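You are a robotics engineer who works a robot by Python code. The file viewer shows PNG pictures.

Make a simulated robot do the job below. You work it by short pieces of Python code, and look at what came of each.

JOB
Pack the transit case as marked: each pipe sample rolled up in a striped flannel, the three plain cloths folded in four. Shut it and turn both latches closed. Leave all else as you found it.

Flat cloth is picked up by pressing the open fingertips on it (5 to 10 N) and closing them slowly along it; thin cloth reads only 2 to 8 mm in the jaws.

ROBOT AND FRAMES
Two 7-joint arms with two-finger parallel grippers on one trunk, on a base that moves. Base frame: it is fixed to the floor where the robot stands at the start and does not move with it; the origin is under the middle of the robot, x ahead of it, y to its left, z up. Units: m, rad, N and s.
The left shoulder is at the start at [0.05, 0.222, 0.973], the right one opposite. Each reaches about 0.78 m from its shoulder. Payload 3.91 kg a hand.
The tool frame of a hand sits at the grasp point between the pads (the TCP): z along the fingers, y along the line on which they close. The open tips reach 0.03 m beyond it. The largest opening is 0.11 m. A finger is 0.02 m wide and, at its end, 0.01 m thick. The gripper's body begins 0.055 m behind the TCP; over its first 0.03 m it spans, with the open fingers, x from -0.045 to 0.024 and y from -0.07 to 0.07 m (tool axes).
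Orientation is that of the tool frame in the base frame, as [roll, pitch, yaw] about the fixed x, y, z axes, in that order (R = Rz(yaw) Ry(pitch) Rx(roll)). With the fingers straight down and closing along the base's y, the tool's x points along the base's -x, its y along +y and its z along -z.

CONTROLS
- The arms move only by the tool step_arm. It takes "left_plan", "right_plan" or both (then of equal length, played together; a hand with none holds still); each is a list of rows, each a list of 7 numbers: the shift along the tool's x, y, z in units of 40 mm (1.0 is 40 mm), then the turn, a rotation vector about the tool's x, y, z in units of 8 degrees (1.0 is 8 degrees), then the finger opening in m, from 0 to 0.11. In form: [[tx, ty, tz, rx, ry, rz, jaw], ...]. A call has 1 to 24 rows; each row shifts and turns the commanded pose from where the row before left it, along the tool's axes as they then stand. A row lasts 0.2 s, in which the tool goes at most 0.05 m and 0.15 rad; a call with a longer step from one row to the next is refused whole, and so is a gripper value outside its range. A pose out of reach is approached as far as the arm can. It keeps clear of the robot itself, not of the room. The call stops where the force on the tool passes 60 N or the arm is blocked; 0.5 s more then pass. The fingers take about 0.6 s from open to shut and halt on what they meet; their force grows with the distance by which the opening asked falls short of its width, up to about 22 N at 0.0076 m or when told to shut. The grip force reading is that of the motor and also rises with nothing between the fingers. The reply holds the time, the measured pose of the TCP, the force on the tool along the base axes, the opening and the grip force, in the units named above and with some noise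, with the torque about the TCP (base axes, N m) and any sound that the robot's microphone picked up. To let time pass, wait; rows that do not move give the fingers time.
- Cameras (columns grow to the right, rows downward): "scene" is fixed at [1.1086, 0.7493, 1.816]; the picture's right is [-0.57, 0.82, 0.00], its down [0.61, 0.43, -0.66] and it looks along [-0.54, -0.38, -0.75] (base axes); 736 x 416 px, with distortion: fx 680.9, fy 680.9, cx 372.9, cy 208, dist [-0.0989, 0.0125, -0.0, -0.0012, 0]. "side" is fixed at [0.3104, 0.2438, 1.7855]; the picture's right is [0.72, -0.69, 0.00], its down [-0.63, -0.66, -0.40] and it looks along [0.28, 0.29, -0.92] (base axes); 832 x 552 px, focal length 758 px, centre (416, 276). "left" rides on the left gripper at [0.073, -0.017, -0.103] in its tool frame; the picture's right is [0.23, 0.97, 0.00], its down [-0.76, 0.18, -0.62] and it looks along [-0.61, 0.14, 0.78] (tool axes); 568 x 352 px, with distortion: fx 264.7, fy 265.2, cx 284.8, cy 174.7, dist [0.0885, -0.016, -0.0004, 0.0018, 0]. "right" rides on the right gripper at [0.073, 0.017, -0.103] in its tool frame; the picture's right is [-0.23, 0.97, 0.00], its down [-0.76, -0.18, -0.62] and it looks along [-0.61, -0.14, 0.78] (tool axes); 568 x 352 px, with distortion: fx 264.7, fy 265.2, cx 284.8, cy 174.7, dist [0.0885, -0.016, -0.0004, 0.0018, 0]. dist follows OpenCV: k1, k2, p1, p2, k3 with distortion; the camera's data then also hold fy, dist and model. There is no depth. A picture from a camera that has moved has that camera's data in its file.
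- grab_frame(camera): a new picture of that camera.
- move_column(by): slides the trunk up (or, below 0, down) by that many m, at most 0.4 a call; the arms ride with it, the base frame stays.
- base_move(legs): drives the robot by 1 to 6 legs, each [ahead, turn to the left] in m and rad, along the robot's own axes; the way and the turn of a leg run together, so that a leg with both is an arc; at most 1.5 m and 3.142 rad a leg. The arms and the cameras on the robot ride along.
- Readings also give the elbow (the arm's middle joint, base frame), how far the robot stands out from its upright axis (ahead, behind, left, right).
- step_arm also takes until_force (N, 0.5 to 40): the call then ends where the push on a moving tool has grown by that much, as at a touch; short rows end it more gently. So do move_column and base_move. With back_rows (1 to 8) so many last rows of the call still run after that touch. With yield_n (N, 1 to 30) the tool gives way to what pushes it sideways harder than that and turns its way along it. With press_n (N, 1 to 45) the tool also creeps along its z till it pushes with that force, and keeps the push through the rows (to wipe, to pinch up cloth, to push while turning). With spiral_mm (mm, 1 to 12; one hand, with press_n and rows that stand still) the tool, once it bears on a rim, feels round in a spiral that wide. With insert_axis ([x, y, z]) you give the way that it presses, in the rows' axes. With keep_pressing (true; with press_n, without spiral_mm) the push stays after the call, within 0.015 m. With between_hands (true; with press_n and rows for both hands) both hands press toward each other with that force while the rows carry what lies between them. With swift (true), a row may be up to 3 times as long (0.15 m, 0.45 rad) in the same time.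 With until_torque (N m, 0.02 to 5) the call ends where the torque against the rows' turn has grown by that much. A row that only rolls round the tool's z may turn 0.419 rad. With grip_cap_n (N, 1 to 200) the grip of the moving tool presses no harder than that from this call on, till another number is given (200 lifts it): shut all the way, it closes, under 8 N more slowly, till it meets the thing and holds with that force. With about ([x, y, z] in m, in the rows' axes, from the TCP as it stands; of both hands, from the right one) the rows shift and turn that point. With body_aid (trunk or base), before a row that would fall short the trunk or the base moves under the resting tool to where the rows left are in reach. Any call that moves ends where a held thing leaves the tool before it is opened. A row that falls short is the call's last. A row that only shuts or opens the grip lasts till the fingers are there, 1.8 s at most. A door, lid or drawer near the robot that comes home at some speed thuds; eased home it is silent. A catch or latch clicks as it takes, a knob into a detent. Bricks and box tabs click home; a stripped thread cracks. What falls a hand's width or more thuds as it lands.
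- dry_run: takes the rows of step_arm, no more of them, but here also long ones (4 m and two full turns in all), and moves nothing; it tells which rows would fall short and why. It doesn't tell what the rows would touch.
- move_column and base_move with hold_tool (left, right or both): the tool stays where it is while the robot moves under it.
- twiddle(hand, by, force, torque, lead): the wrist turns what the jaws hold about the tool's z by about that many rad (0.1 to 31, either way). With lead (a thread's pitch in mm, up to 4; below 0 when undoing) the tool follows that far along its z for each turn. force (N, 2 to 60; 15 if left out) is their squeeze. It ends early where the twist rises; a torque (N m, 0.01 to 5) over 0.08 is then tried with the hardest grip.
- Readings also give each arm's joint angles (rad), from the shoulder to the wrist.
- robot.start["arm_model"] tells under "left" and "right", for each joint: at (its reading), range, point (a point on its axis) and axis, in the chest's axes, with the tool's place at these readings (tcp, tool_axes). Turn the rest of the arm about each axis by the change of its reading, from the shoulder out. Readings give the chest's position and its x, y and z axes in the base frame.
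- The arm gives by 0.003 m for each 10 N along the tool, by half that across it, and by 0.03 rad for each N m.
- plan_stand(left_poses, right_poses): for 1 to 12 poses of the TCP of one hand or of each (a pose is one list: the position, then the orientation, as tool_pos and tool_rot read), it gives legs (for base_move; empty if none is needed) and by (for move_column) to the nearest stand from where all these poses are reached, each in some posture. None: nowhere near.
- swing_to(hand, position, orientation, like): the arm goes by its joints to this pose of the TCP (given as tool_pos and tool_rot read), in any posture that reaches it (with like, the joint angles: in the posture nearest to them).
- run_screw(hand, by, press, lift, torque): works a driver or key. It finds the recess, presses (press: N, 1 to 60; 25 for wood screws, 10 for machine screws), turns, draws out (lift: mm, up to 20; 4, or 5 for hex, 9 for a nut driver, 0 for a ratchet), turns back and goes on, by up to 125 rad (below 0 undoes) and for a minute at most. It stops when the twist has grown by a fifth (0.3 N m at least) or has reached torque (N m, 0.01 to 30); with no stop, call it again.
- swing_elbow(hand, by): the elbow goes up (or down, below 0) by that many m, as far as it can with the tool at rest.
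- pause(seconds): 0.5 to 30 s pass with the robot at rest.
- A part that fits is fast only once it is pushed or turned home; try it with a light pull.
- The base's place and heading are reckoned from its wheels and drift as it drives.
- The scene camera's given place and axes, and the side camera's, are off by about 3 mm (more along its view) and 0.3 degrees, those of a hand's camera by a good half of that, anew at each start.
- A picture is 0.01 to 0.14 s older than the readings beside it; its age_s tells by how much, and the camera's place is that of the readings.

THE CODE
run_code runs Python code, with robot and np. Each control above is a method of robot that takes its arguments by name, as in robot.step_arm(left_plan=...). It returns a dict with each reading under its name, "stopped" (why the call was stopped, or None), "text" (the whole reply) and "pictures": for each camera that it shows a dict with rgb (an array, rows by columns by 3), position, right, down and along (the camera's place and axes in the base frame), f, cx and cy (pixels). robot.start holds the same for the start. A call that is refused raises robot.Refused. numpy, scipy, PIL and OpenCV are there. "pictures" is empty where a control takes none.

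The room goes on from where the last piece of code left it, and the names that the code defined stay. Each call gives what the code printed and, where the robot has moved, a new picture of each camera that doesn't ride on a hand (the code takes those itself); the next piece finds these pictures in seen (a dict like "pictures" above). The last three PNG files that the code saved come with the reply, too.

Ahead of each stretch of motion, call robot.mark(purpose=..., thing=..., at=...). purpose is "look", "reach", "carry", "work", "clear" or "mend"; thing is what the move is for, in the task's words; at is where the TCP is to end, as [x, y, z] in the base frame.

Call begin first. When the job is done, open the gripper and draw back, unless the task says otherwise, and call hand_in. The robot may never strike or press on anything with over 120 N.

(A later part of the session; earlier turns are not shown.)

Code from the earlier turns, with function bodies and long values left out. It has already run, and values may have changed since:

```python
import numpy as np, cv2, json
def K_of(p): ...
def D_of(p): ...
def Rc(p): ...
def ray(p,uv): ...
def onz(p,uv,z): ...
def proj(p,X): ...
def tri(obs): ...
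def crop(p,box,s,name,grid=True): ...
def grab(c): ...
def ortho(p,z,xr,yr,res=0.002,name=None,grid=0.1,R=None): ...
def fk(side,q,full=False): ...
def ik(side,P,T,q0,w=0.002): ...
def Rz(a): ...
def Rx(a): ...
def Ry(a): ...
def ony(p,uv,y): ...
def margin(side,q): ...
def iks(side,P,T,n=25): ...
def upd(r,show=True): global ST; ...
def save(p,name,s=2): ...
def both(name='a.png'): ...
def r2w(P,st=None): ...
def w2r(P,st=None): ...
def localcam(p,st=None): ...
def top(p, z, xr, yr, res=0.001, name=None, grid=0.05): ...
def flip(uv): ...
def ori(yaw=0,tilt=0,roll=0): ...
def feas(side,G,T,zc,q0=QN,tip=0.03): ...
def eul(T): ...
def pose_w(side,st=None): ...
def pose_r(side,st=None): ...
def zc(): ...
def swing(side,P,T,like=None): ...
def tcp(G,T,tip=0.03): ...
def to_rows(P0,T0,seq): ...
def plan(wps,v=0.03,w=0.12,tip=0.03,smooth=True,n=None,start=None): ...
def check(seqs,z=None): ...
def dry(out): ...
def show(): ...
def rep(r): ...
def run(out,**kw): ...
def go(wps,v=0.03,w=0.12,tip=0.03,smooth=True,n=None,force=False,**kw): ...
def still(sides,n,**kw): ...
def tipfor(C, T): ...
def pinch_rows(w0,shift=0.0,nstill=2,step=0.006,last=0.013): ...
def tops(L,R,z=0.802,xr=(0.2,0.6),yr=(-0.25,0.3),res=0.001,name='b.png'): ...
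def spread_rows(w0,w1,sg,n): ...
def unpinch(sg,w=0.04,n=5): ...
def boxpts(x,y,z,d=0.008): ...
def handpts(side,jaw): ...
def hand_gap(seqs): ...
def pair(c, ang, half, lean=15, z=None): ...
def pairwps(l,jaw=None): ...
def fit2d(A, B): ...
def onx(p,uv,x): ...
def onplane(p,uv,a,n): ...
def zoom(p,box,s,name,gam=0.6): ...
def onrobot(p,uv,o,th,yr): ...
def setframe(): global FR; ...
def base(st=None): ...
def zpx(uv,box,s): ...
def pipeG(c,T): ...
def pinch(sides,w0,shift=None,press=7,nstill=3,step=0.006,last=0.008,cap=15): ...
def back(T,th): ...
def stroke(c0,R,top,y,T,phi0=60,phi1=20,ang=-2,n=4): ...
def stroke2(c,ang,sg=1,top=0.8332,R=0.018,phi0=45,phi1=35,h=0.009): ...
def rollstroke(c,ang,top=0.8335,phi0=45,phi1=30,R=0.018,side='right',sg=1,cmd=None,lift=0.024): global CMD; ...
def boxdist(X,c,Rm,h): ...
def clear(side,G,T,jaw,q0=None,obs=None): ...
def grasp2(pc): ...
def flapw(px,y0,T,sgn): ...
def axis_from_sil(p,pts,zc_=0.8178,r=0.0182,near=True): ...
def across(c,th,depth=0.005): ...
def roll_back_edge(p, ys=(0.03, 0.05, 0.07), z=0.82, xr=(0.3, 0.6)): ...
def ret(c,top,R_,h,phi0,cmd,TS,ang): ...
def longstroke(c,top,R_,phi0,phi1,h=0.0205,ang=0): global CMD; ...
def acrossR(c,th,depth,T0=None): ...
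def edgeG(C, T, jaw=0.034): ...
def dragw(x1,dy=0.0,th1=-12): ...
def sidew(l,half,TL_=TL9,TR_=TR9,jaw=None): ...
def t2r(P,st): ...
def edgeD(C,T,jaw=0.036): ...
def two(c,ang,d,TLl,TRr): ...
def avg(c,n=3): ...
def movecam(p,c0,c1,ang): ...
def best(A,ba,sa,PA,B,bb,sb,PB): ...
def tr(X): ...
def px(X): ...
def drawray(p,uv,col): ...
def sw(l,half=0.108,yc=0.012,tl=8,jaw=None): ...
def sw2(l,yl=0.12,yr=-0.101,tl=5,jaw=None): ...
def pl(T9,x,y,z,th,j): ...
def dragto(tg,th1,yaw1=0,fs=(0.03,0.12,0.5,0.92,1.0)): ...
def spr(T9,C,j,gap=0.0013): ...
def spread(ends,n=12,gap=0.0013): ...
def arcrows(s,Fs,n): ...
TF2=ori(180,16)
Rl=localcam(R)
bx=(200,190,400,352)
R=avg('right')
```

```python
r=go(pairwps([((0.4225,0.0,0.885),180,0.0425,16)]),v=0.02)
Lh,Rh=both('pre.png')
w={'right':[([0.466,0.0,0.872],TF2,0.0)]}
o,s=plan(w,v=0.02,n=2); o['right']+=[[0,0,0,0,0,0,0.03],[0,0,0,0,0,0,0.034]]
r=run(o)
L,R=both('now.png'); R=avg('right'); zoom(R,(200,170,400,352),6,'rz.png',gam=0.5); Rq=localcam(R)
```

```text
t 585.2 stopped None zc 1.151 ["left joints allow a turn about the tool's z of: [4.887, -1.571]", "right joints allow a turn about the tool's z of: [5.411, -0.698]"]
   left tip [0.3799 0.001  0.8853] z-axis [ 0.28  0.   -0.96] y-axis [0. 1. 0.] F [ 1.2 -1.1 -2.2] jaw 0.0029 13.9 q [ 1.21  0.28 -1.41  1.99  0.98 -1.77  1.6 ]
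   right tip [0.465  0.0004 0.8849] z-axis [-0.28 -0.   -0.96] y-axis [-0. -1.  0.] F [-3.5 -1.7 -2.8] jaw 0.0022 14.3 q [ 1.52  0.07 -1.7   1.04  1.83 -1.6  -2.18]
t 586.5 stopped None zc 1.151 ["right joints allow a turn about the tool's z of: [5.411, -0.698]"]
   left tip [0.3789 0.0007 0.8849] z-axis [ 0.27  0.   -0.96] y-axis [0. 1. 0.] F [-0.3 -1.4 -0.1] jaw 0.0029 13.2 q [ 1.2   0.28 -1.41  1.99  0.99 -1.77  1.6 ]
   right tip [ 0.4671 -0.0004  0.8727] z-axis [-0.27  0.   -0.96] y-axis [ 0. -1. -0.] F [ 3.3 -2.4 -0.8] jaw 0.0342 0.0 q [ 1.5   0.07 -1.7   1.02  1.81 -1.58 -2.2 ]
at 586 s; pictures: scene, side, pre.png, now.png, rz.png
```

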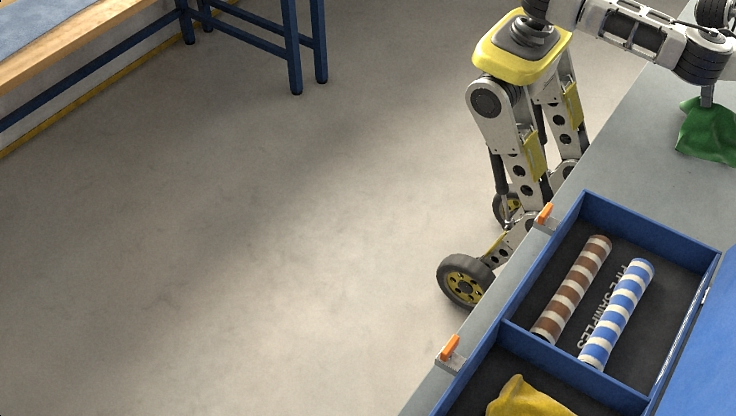

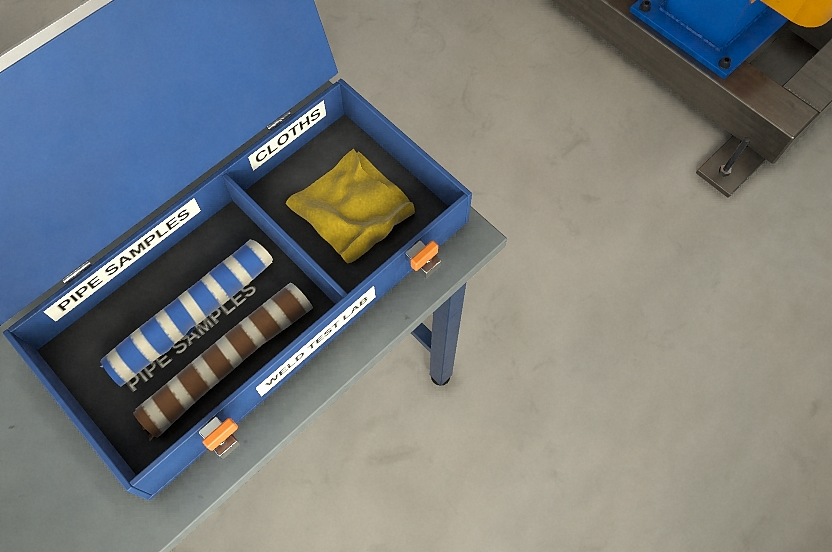

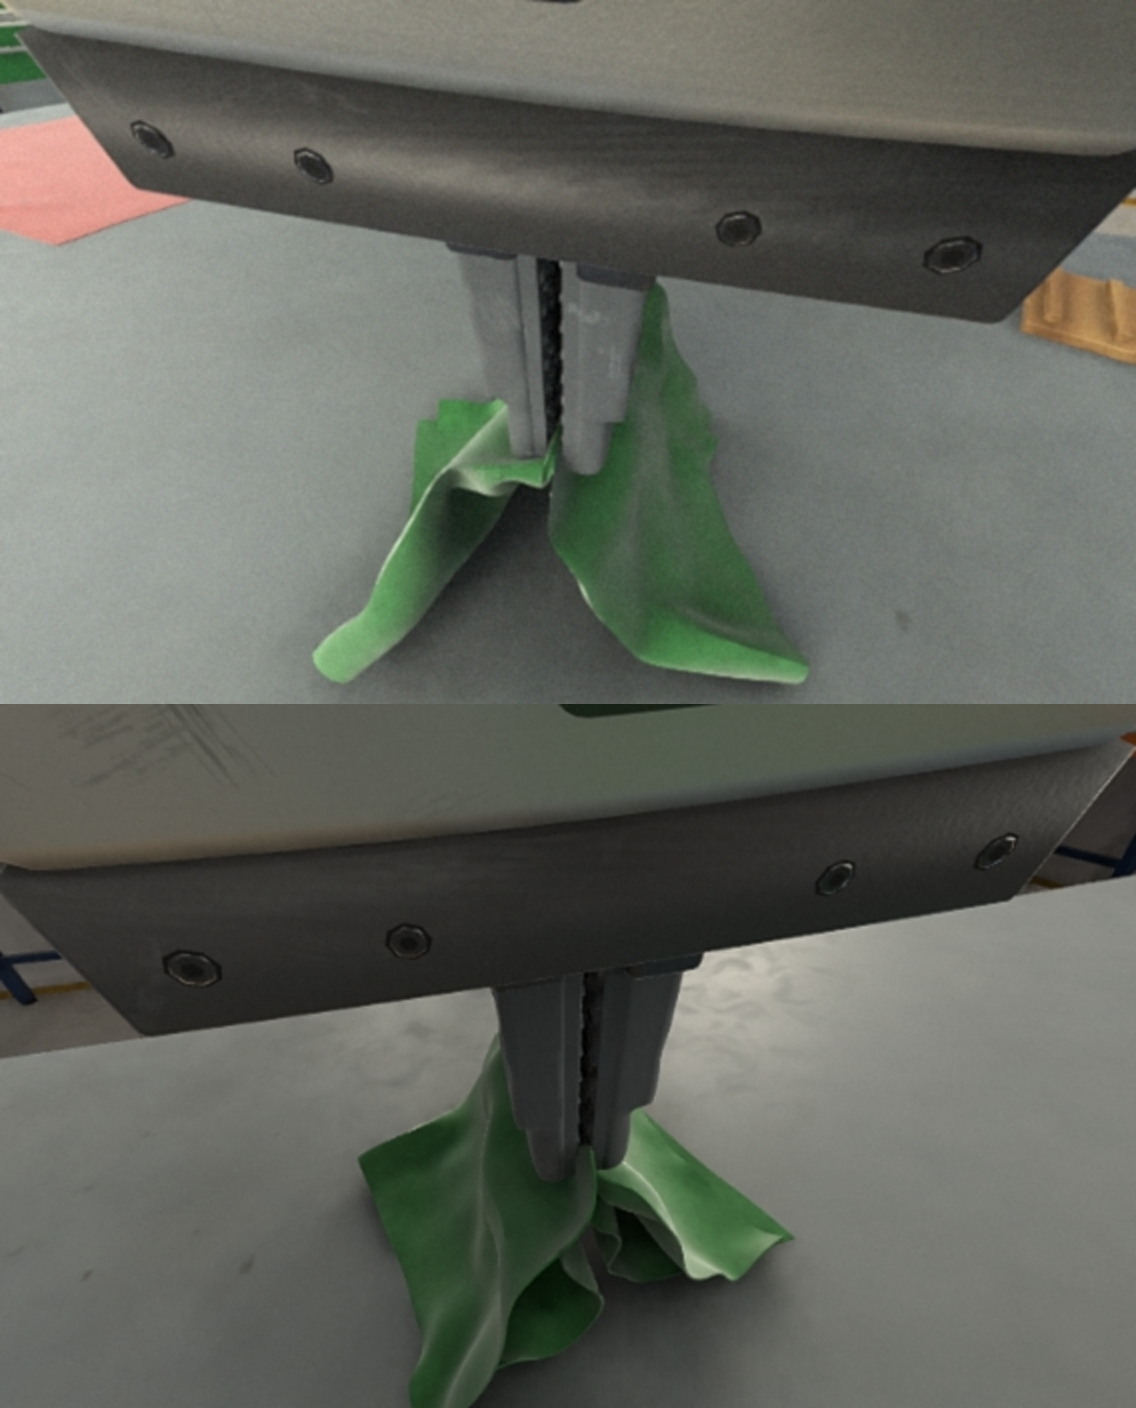

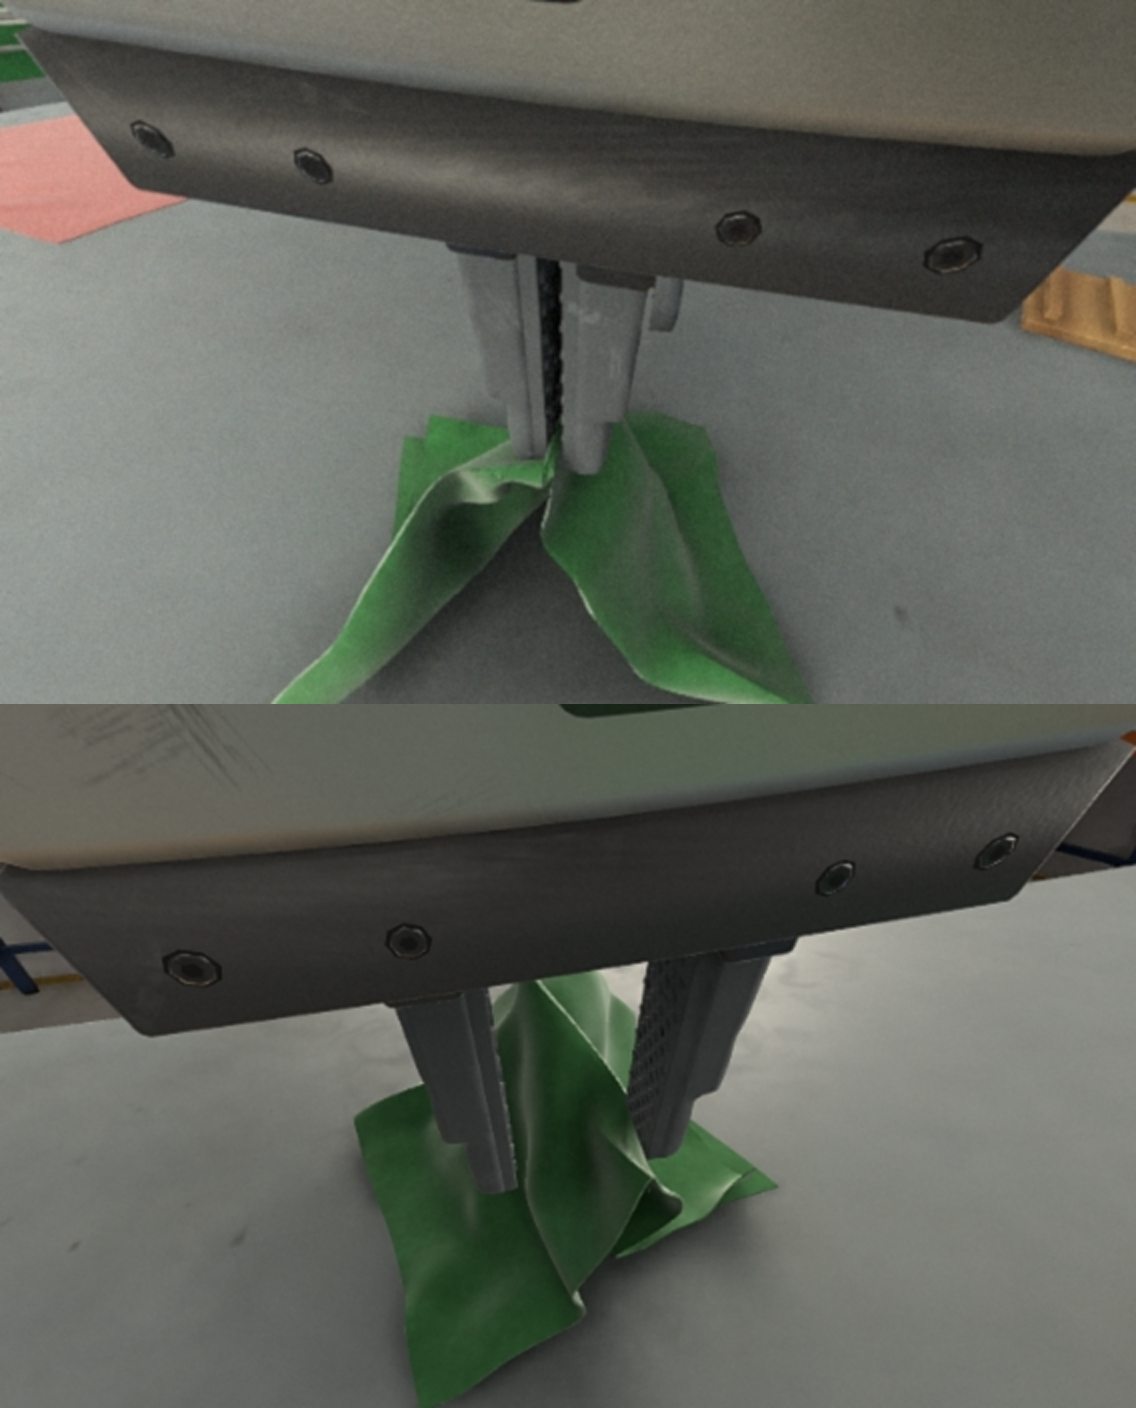

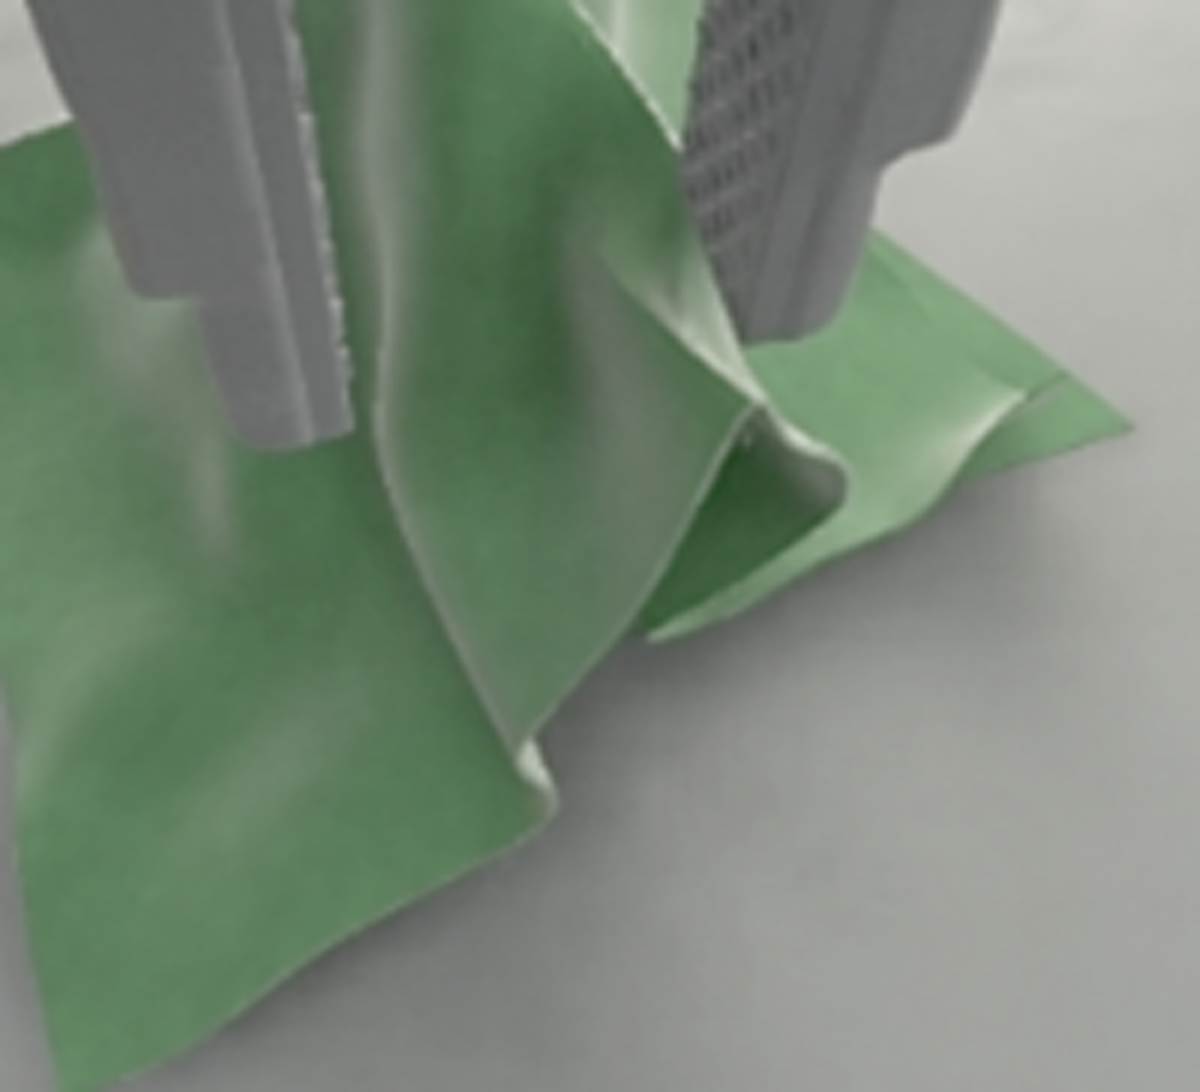

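```python
w={'left':[([0.385,0.005,0.93],ori(10,8)),([0.41,0.03,0.965],ori(45,-8)),([0.44,0.04,0.97],ori(78,-20))],
   'right':[([0.50,-0.05,0.90],ori(165,18),0.05),([0.49,-0.14,0.885],ori(125,30),0.07),([0.41,-0.15,0.87],ori(82,48),0.09)]}
o,s=plan(w,v=0.028,w=0.13); print(check(s),hand_gap(s),len(o['left'])); d=dry(o); print(d)
for yaw,lean in ((78,-20),(90,-25),(90,-35),(70,-30)):
    for G in ([0.44,0.04,1.04],[0.52,-0.01,0.98],[0.39,-0.01,0.84]):
        T=ori(yaw,lean); q,e=ik('left',np.array(G)-0.03*T[:,2]-[0,0,1.22],T,check(s)['left'][2],w=0.001); print(yaw,lean,G,round(e,4),q.round(2),margin('left',q).min().round(2))
```

```text
{'left': (np.float64(0.0), np.float64(0.06), array([ 1.14,  0.4 , -0.89,  1.68,  1.42, -1.81,  2.49])), 'right': (np.float64(0.0), np.float64(0.38), array([ 1.22,  1.17, -1.6 ,  1.9 ,  2.09, -0.72, -1.11]))} [0.043 0.046 0.041 0.044 0.058 0.084 0.106 0.12  0.131 0.145 0.161 0.174 0.186 0.196 0.202] 15
every row is in reach
78 -20 [0.44, 0.04, 1.04] 0.0 [ 1.14  0.4  -0.89  1.68  1.42 -1.81  2.49] 0.2
78 -20 [0.52, -0.01, 0.98] 0.0 [ 1.19  0.16 -1.    1.16  1.29 -1.64  2.22] 0.37
78 -20 [0.39, -0.01, 0.84] 0.0 [ 0.79  0.36 -1.14  1.65  1.08 -1.42  2.44] 0.56
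90 -25 [0.44, 0.04, 1.04] 0.0 [ 1.06  0.46 -0.83  1.78  1.39 -1.72  2.68] 0.28
90 -25 [0.52, -0.01, 0.98] 0.0 [ 1.12  0.23 -0.95  1.29  1.27 -1.56  2.44] 0.45
90 -25 [0.39, -0.01, 0.84] 0.0 [ 0.69  0.41 -1.07  1.73  1.01 -1.34  2.62] 0.39
90 -35 [0.44, 0.04, 1.04] 0.0 [ 0.95  0.51 -0.74  1.81  1.44 -1.6   2.6 ] 0.4
90 -35 [0.52, -0.01, 0.98] 0.0 [ 1.02  0.28 -0.86  1.33  1.34 -1.46  2.36] 0.54
90 -35 [0.39, -0.01, 0.84] 0.0 [ 0.59  0.47 -0.98  1.74  1.11 -1.2   2.47] 0.53
70 -30 [0.44, 0.04, 1.04] 0.0 [ 1.07  0.42 -0.81  1.61  1.53 -1.77  2.26] 0.24
70 -30 [0.52, -0.01, 0.98] 0.0 [ 1.16  0.17 -0.92  1.06  1.41 -1.63  1.97] 0.38
70 -30 [0.39, -0.01, 0.84] 0.0 [ 0.74  0.39 -1.06  1.57  1.25 -1.37  2.14] 0.64
at 586 s; pictures: scene, side
```

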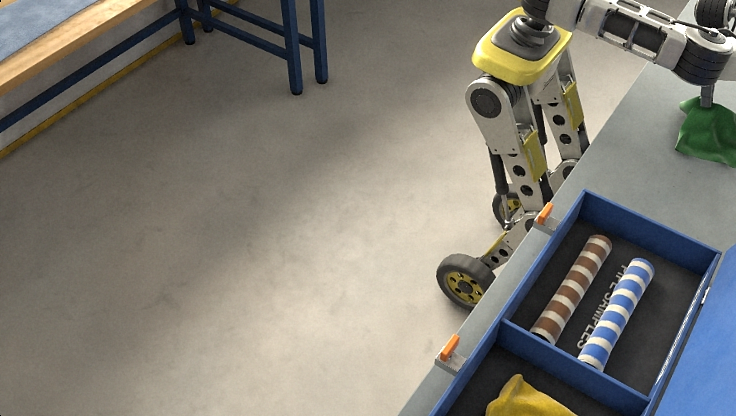

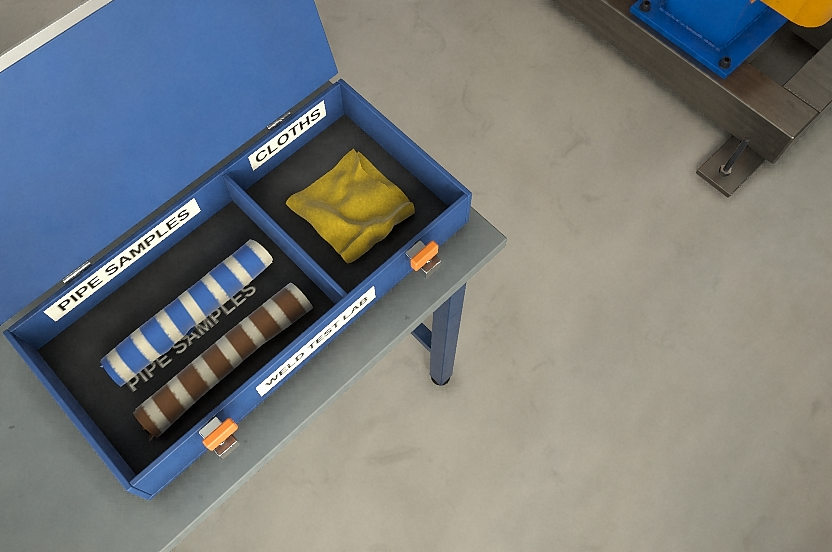

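```python
robot.mark(purpose='mend',thing='green cloth, ends of the first fold',at=r2w([0.41,-0.17,0.96]).tolist())
r=rep(robot.move_column(by=0.07))
w={'left':[([0.385,0.005,1.0],ori(8,6)),([0.415,0.03,1.035],ori(45,-12)),([0.44,0.04,1.04],ori(85,-28))],
   'right':[([0.50,-0.05,0.965],ori(165,18),0.05),([0.49,-0.13,0.95],ori(125,30),0.07),([0.425,-0.125,0.93],ori(86,46),0.09)]}
o,s=plan(w,v=0.026,w=0.11); print(check(s),hand_gap(s),len(o['left'])); d=dry(o); print(d)
if 'every row' in d:
    r=run(o)
    L,R=both('now.png')
```

```text
t 587.9 stopped None zc 1.219 
   left tip [0.3791 0.0006 0.9545] z-axis [ 0.27  0.   -0.96] y-axis [0. 1. 0.] F [-1.2 -0.5 -0.4] jaw 0.0029 13.3 q [ 1.22  0.28 -1.42  1.99  1.   -1.77  1.6 ]
   right tip [ 0.4664 -0.0005  0.9421] z-axis [-0.27 -0.   -0.96] y-axis [ 0. -1.  0.] F [ 1.6 -1.9 -1.9] jaw 0.0342 0.1 q [ 1.52  0.07 -1.72  1.03  1.83 -1.57 -2.2 ]
{'left': (np.float64(0.0), np.float64(0.09), array([ 1.07,  0.48, -0.84,  1.75,  1.46, -1.68,  2.57])), 'right': (np.float64(0.0), np.float64(0.39), array([ 1.27,  1.04, -1.65,  1.81,  2.07, -0.76, -1.1 ]))} [0.042 0.045 0.04  0.041 0.049 0.069 0.091 0.106 0.115 0.126 0.141 0.157 0.172 0.177 0.182 0.186] 16
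every row is in reach
t 592.1 stopped None zc 1.221 ["left joints allow a turn about the tool's z of: [5.585, -0.349]", "right joints allow a turn about the tool's z of: [4.538, -1.92]"]
   left tip [0.4397 0.0405 1.0402] z-axis [-0.04 -0.47 -0.88] y-axis [-1.    0.09 -0.  ] F [-0.  -2.6  0.2] jaw 0.0029 13.4 q [ 1.25  0.59 -1.1   1.75  1.62 -1.48  2.57]
   right tip [ 0.4254 -0.1248  0.9307] z-axis [ 0.05  0.72 -0.69] y-axis [-1.    0.07 -0.  ] F [-0.4 -5.2 -1. ] jaw 0.0902 0.1 q [ 1.24  1.04 -1.61  1.81  2.05 -0.76 -1.09]
at 592 s; pictures: scene, side, now.png
```

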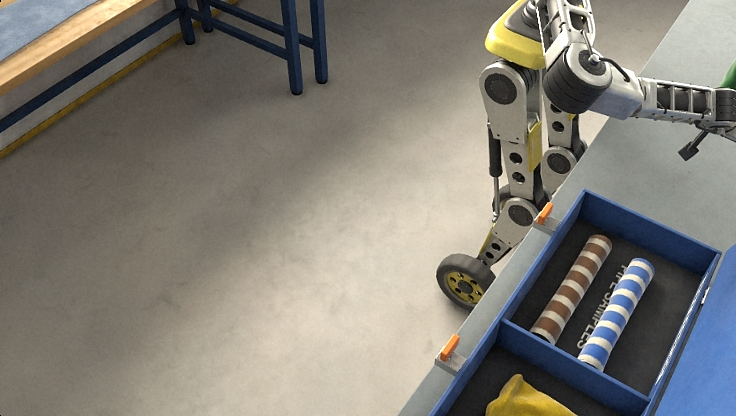

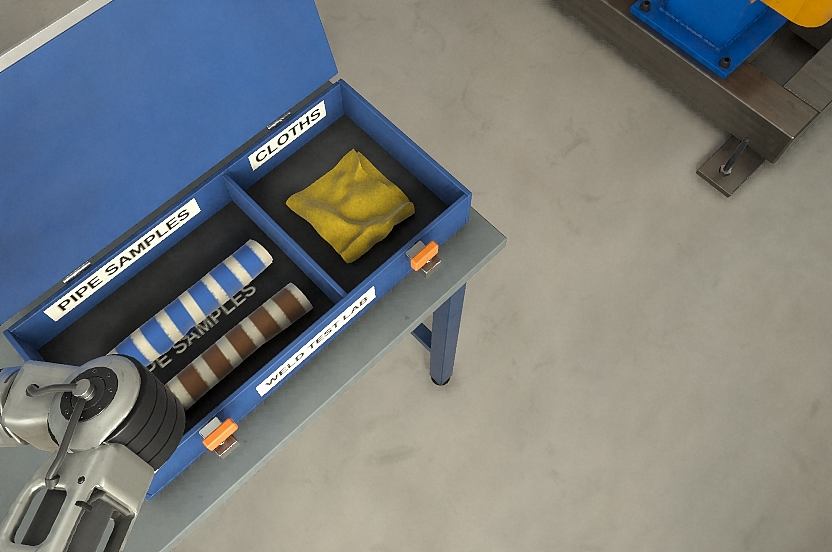

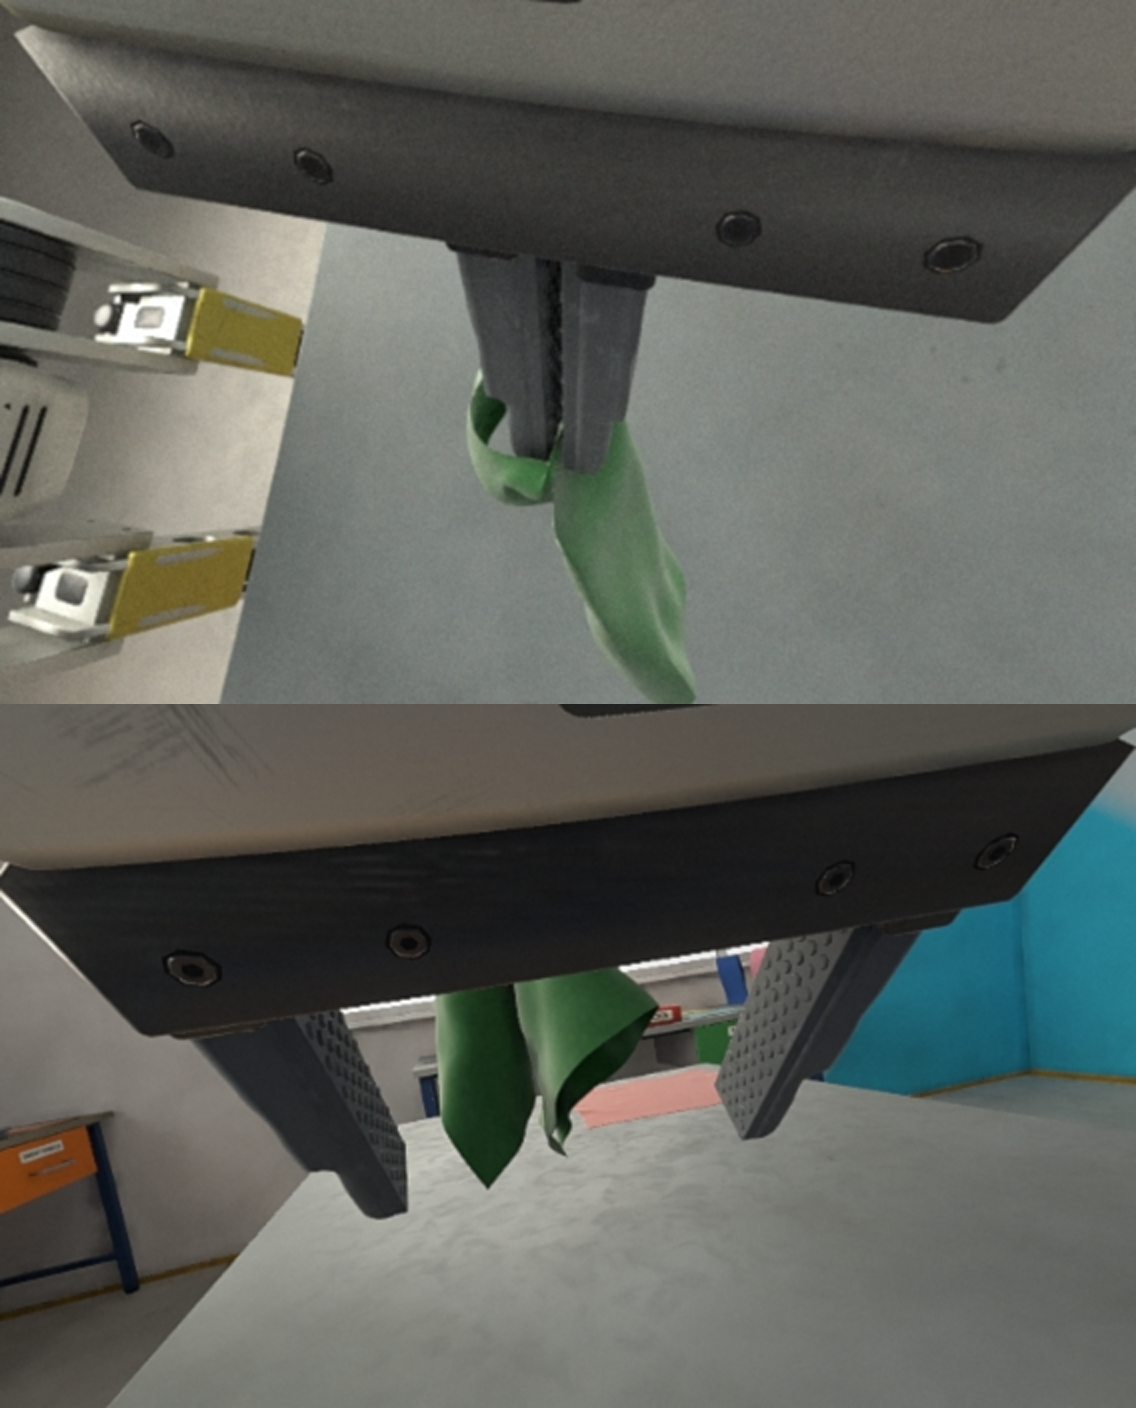

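```python
L=avg('left',4);R=avg('right',4); Lf,Rf=localcam(L),localcam(R)
bl=(220,170,360,352); br=(205,125,345,255)
zoom(L,bl,6,'lz.png',gam=0.6); zoom(R,br,8,'rz.png',gam=0.45)
print(Lf['position'],Rf['position'])
```

```text
[0.4554 0.0374 1.1925] [ 0.3978 -0.2704  0.9715]
at 594 s; pictures: lz.png, rz.png
```

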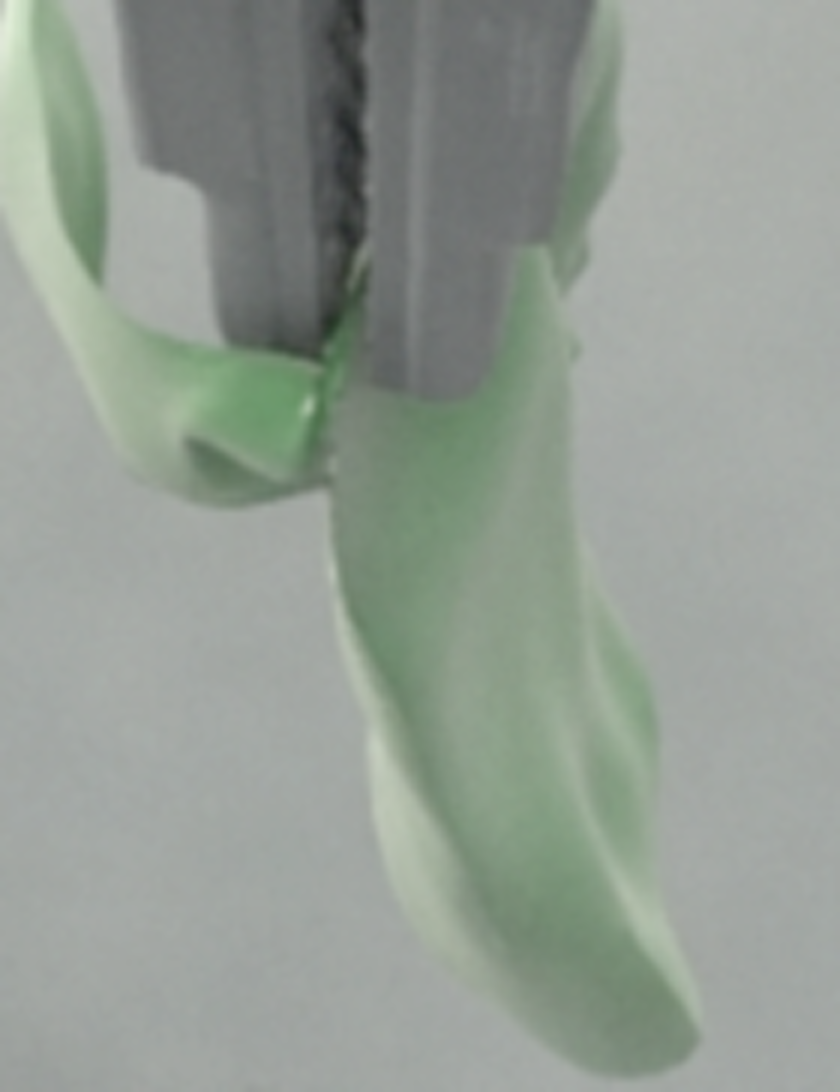

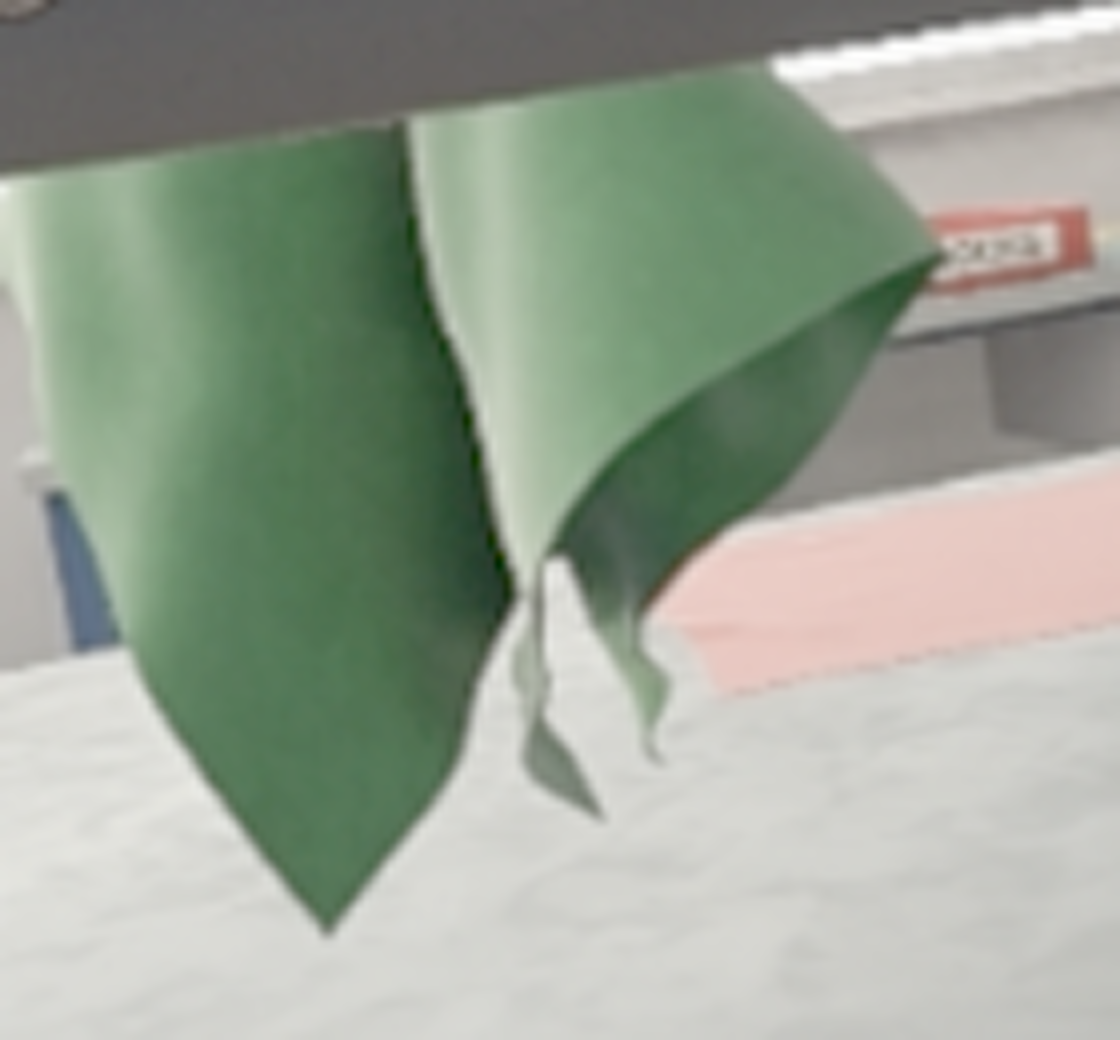

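```python
import time; time.sleep(2.5)
L=grab('left');R=grab('right'); Lf,Rf=localcam(L),localcam(R)
bl=(215,150,375,352); br=(205,125,345,255)
zoom(L,bl,5,'lz.png',gam=0.6); zoom(R,br,8,'rz.png',gam=0.45)
```

```text
at 594 s; pictures: lz.png, rz.png
```

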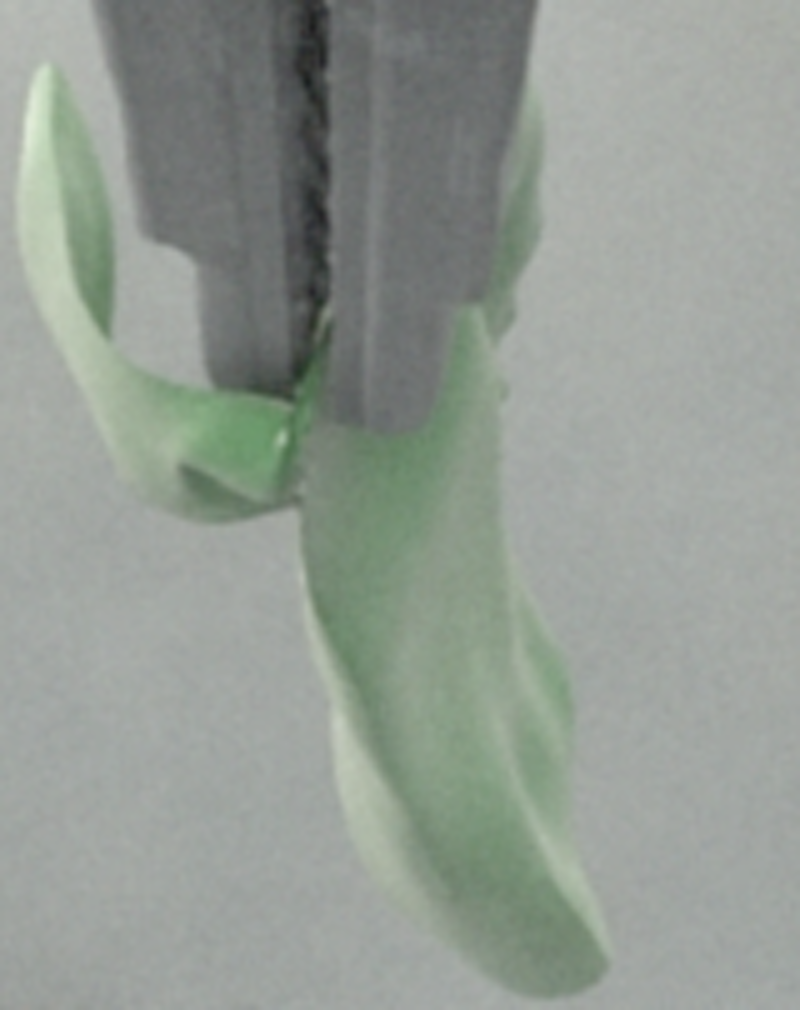

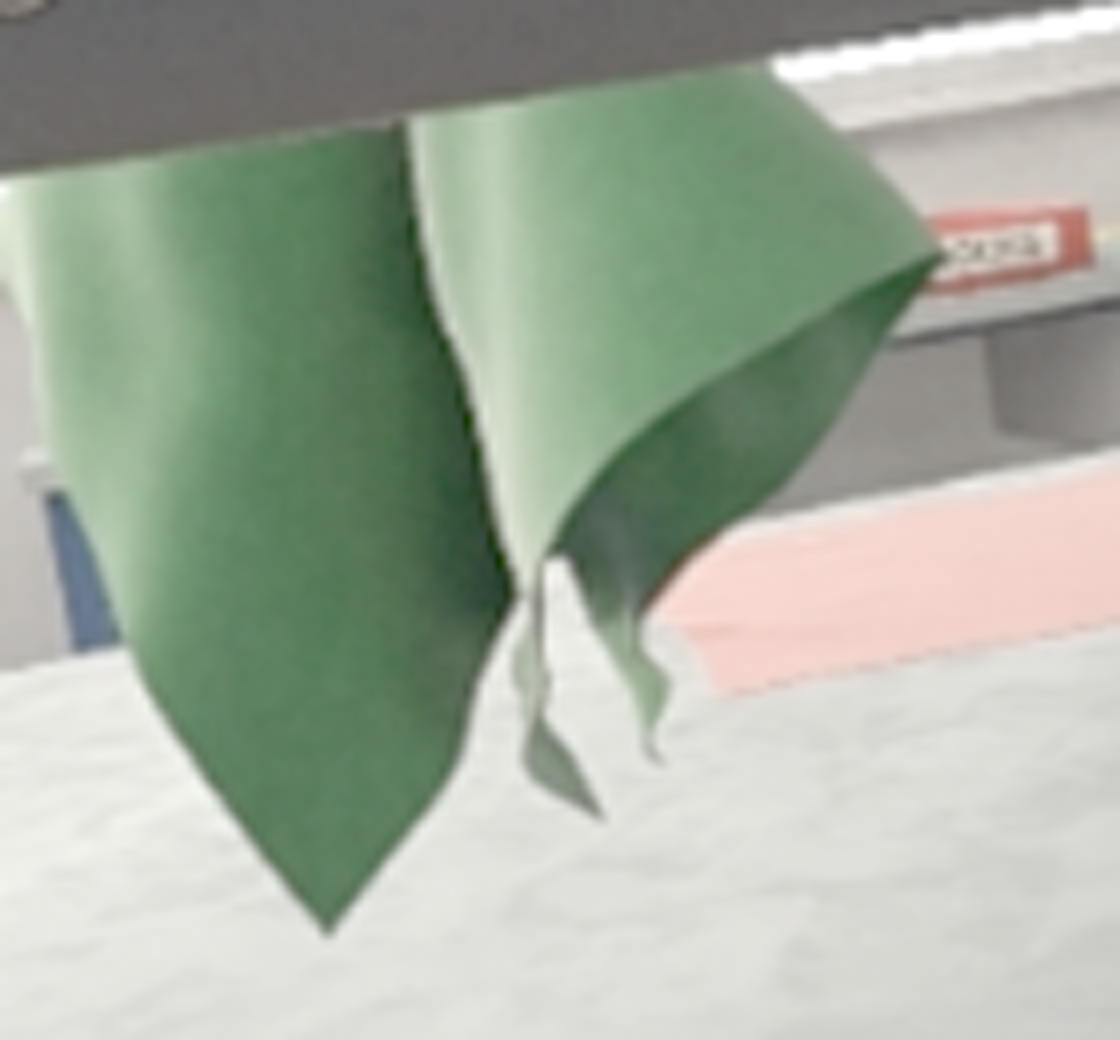

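```python
for nm,a,b in [('E2',(608,965),(940,258)),('E1',(45,65),(0,230)),('lobe',(540,998),(620,460)),('lobe2',(335,760),(470,400)),('C',(110,330),(328,935)),('D',(505,395),(605,820)),('A',(515,320),(660,765))]:
    X,e=tri([(Lf,zpx(a,bl,5)),(Rf,zpx(b,br,8))]); print(nm,X.round(3),e)
for uv in [(608,965),(545,850),(510,700),(500,500)]:
    print(uv,[onz(Lf,zpx(uv,bl,5),z).round(3).tolist() for z in (0.93,0.96,1.0)])
```

```text
E2 [ 0.484 -0.047  0.957] [array([-1.7, -1.2]), array([ 1.5, -0.6])]
E1 [0.379 0.083 0.98 ] [array([-1.3, -0.1]), array([0.9, 0.2])]
lobe [ 0.459 -0.054  0.945] [array([17.4,  8.3]), array([-16.5,   5.2])]
lobe2 [ 0.435 -0.026  0.95 ] [array([1.8, 0.6]), array([-1.7,  0.2])]
C [0.388 0.039 0.877] [array([-17.6,  -4.2]), array([18.7,  1.3])]
D [0.457 0.037 0.878] [array([3.9, 1.2]), array([-3.7,  0.7])]
A [0.464 0.054 0.88 ] [array([-1.3, -0.4]), array([ 1.2, -0.2])]
(608, 965) [[0.486, -0.056, 0.93], [0.482, -0.045, 0.96], [0.478, -0.031, 1.0]]
(545, 850) [[0.474, -0.04, 0.93], [0.472, -0.031, 0.96], [0.469, -0.02, 1.0]]
(510, 700) [[0.466, -0.017, 0.93], [0.465, -0.011, 0.96], [0.463, -0.002, 1.0]]
(500, 500) [[0.461, 0.017, 0.93], [0.46, 0.02, 0.96], [0.46, 0.023, 1.0]]
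at 594 s; pictures: none, as the robot has not moved
```

```python
Tg=ori(130,42); Gt=np.array([0.4726,-0.031,0.954])
w={'right':[([0.47,-0.12,0.965],ori(110,44),0.065),(Gt-0.05*Tg[:,2],Tg,0.05),(Gt-0.025*Tg[:,2],Tg,0.05)]}
o,s=plan(w,v=0.022,w=0.11); s['left']=[(*pose_r('left'),0.002)]*len(s['right']); print(check(s),hand_gap(s)); d=dry(o); print(d)
if 'every row' in d:
    robot.mark(purpose='mend',thing='green cloth, end of the fold',at=r2w(Gt-0.03*Tg[:,2]).tolist())
    r=run(o); L,R=both('now.png')
```

```text
{'right': (np.float64(0.0), np.float64(0.41), array([ 1.4 ,  0.35, -1.55,  0.95,  2.19, -1.54, -1.72])), 'left': (np.float64(0.0), np.float64(0.43), array([ 1.25,  0.59, -1.1 ,  1.75,  1.62, -1.48,  2.57]))} [0.179 0.171 0.165 0.159 0.148 0.128 0.108 0.096 0.095]
every row is in reach
t 595.7 stopped None zc 1.22 ["right joints allow a turn about the tool's z of: [4.887, -1.222]"]
   left tip [0.4397 0.0403 1.0404] z-axis [-0.04 -0.47 -0.88] y-axis [-1.    0.09 -0.  ] F [-0.7 -1.8 -1. ] jaw 0.0029 13.3 q [ 1.25  0.59 -1.1   1.75  1.62 -1.48  2.57]
   right tip [ 0.4825 -0.0443  0.9722] z-axis [-0.43  0.51 -0.74] y-axis [-0.77 -0.64  0.  ] F [ 2.4 -4.4  1.8] jaw 0.0502 0.0 q [ 1.39  0.35 -1.53  0.96  2.17 -1.54 -1.71]
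at 596 s; pictures: scene, side, now.png
```

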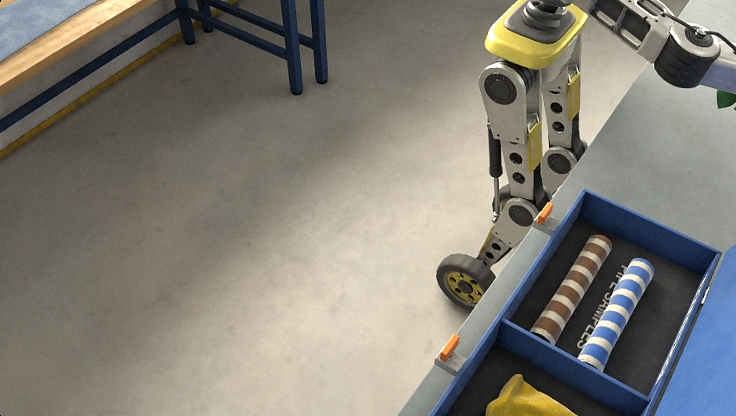

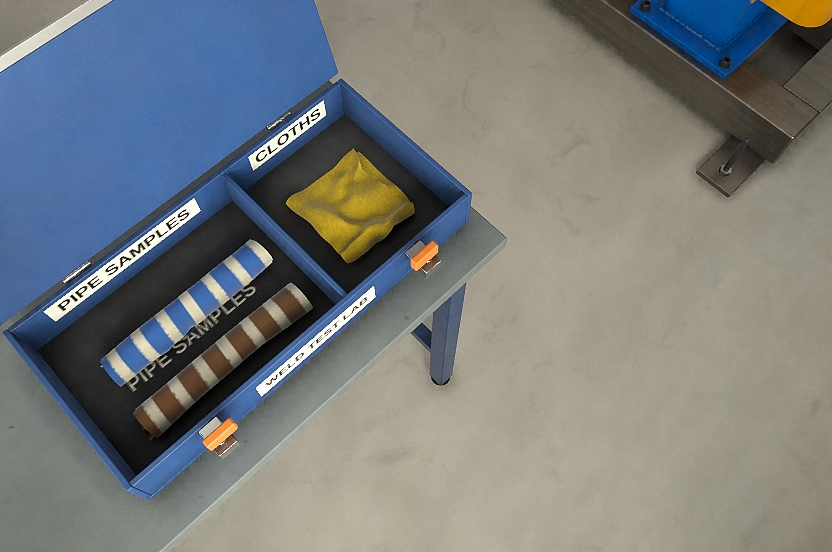

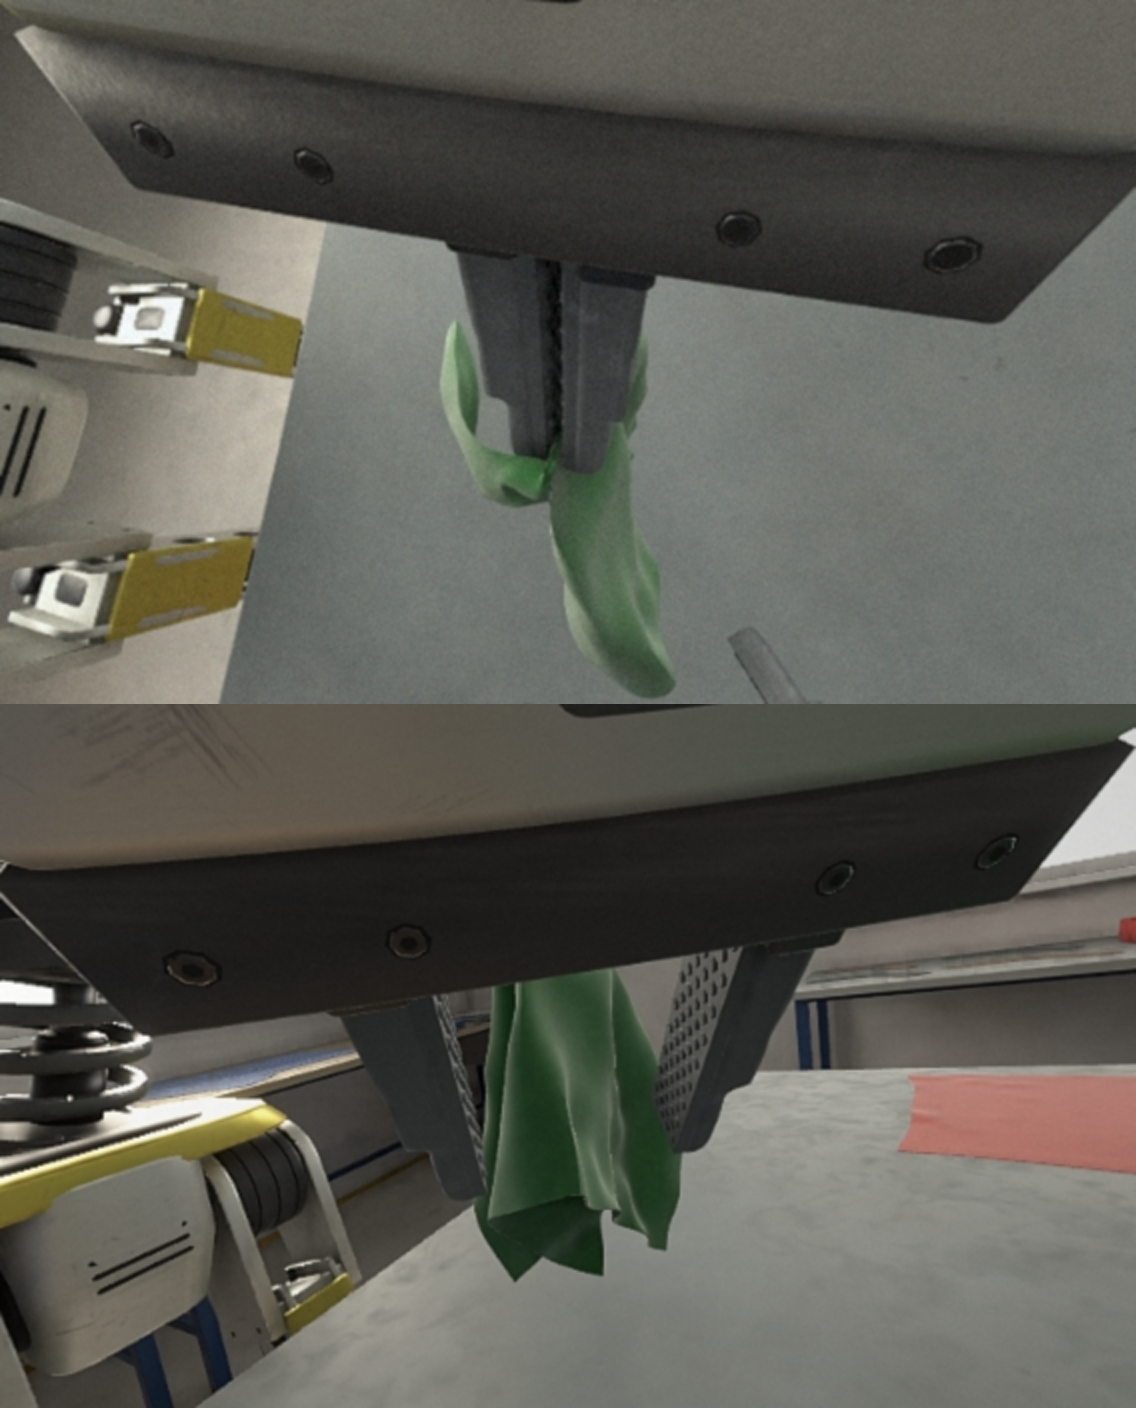

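```python
X,e=tri([(localcam(L),flip((674,684))),(localcam(R),flip((612,1210)))]); P,T=pose_r('right'); G=P+0.03*T[:,2]; print(X.round(3),e,((X-G)@T).round(3))
loc=(X-G)@T
G1=G+T@np.array([loc[0]-0.014,loc[1]*0.7,loc[2]+0.017]); print(G1)
o,s=plan({'right':[(G1,T,0.044)]},v=0.01)
o['right']+=[[0,0,0,0,0,0,j] for j in (0.034,0.022,0.012)]
r=run(o); r=run({'right':[[0,0,0,0,0,0,0.0]]*2},grip_cap_n=15)
L,R=both('now.png')
```

```text
[ 0.488 -0.045  0.953] [array([-6.2,  2.5]), array([ 9.3, -0.6])] [ 0.016 -0.004  0.012]
[ 0.4732 -0.029   0.9492]
t 598.1 stopped None zc 1.221 ["right joints allow a turn about the tool's z of: [4.887, -1.222]"]
   left tip [0.4397 0.0404 1.0403] z-axis [-0.04 -0.47 -0.88] y-axis [-1.    0.09 -0.  ] F [ 0.3 -1.8 -1.5] jaw 0.0029 13.5 q [ 1.25  0.59 -1.1   1.75  1.62 -1.48  2.57]
   right tip [ 0.4732 -0.0283  0.9492] z-axis [-0.43  0.51 -0.74] y-axis [-0.77 -0.64  0.  ] F [ 1.5 -2.9 -0.7] jaw 0.0112 0.0 q [ 1.36  0.33 -1.56  0.98  2.17 -1.48 -1.7 ]
t 599.4 stopped None zc 1.221 ["right joints allow a turn about the tool's z of: [4.887, -1.222]"]
   left tip [0.4397 0.0404 1.0402] z-axis [-0.04 -0.47 -0.88] y-axis [-1.    0.09 -0.  ] F [ 0.3 -1.8 -1.4] jaw 0.0029 13.4 q [ 1.25  0.59 -1.1   1.75  1.62 -1.48  2.57]
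   right tip [ 0.4732 -0.0283  0.9493] z-axis [-0.43  0.51 -0.74] y-axis [-0.77 -0.64  0.  ] F [ 1.6 -2.8 -0.7] jaw 0.0022 13.3 q [ 1.36  0.33 -1.56  0.98  2.17 -1.48 -1.7 ]
at 599 s; pictures: scene, side, now.png
```

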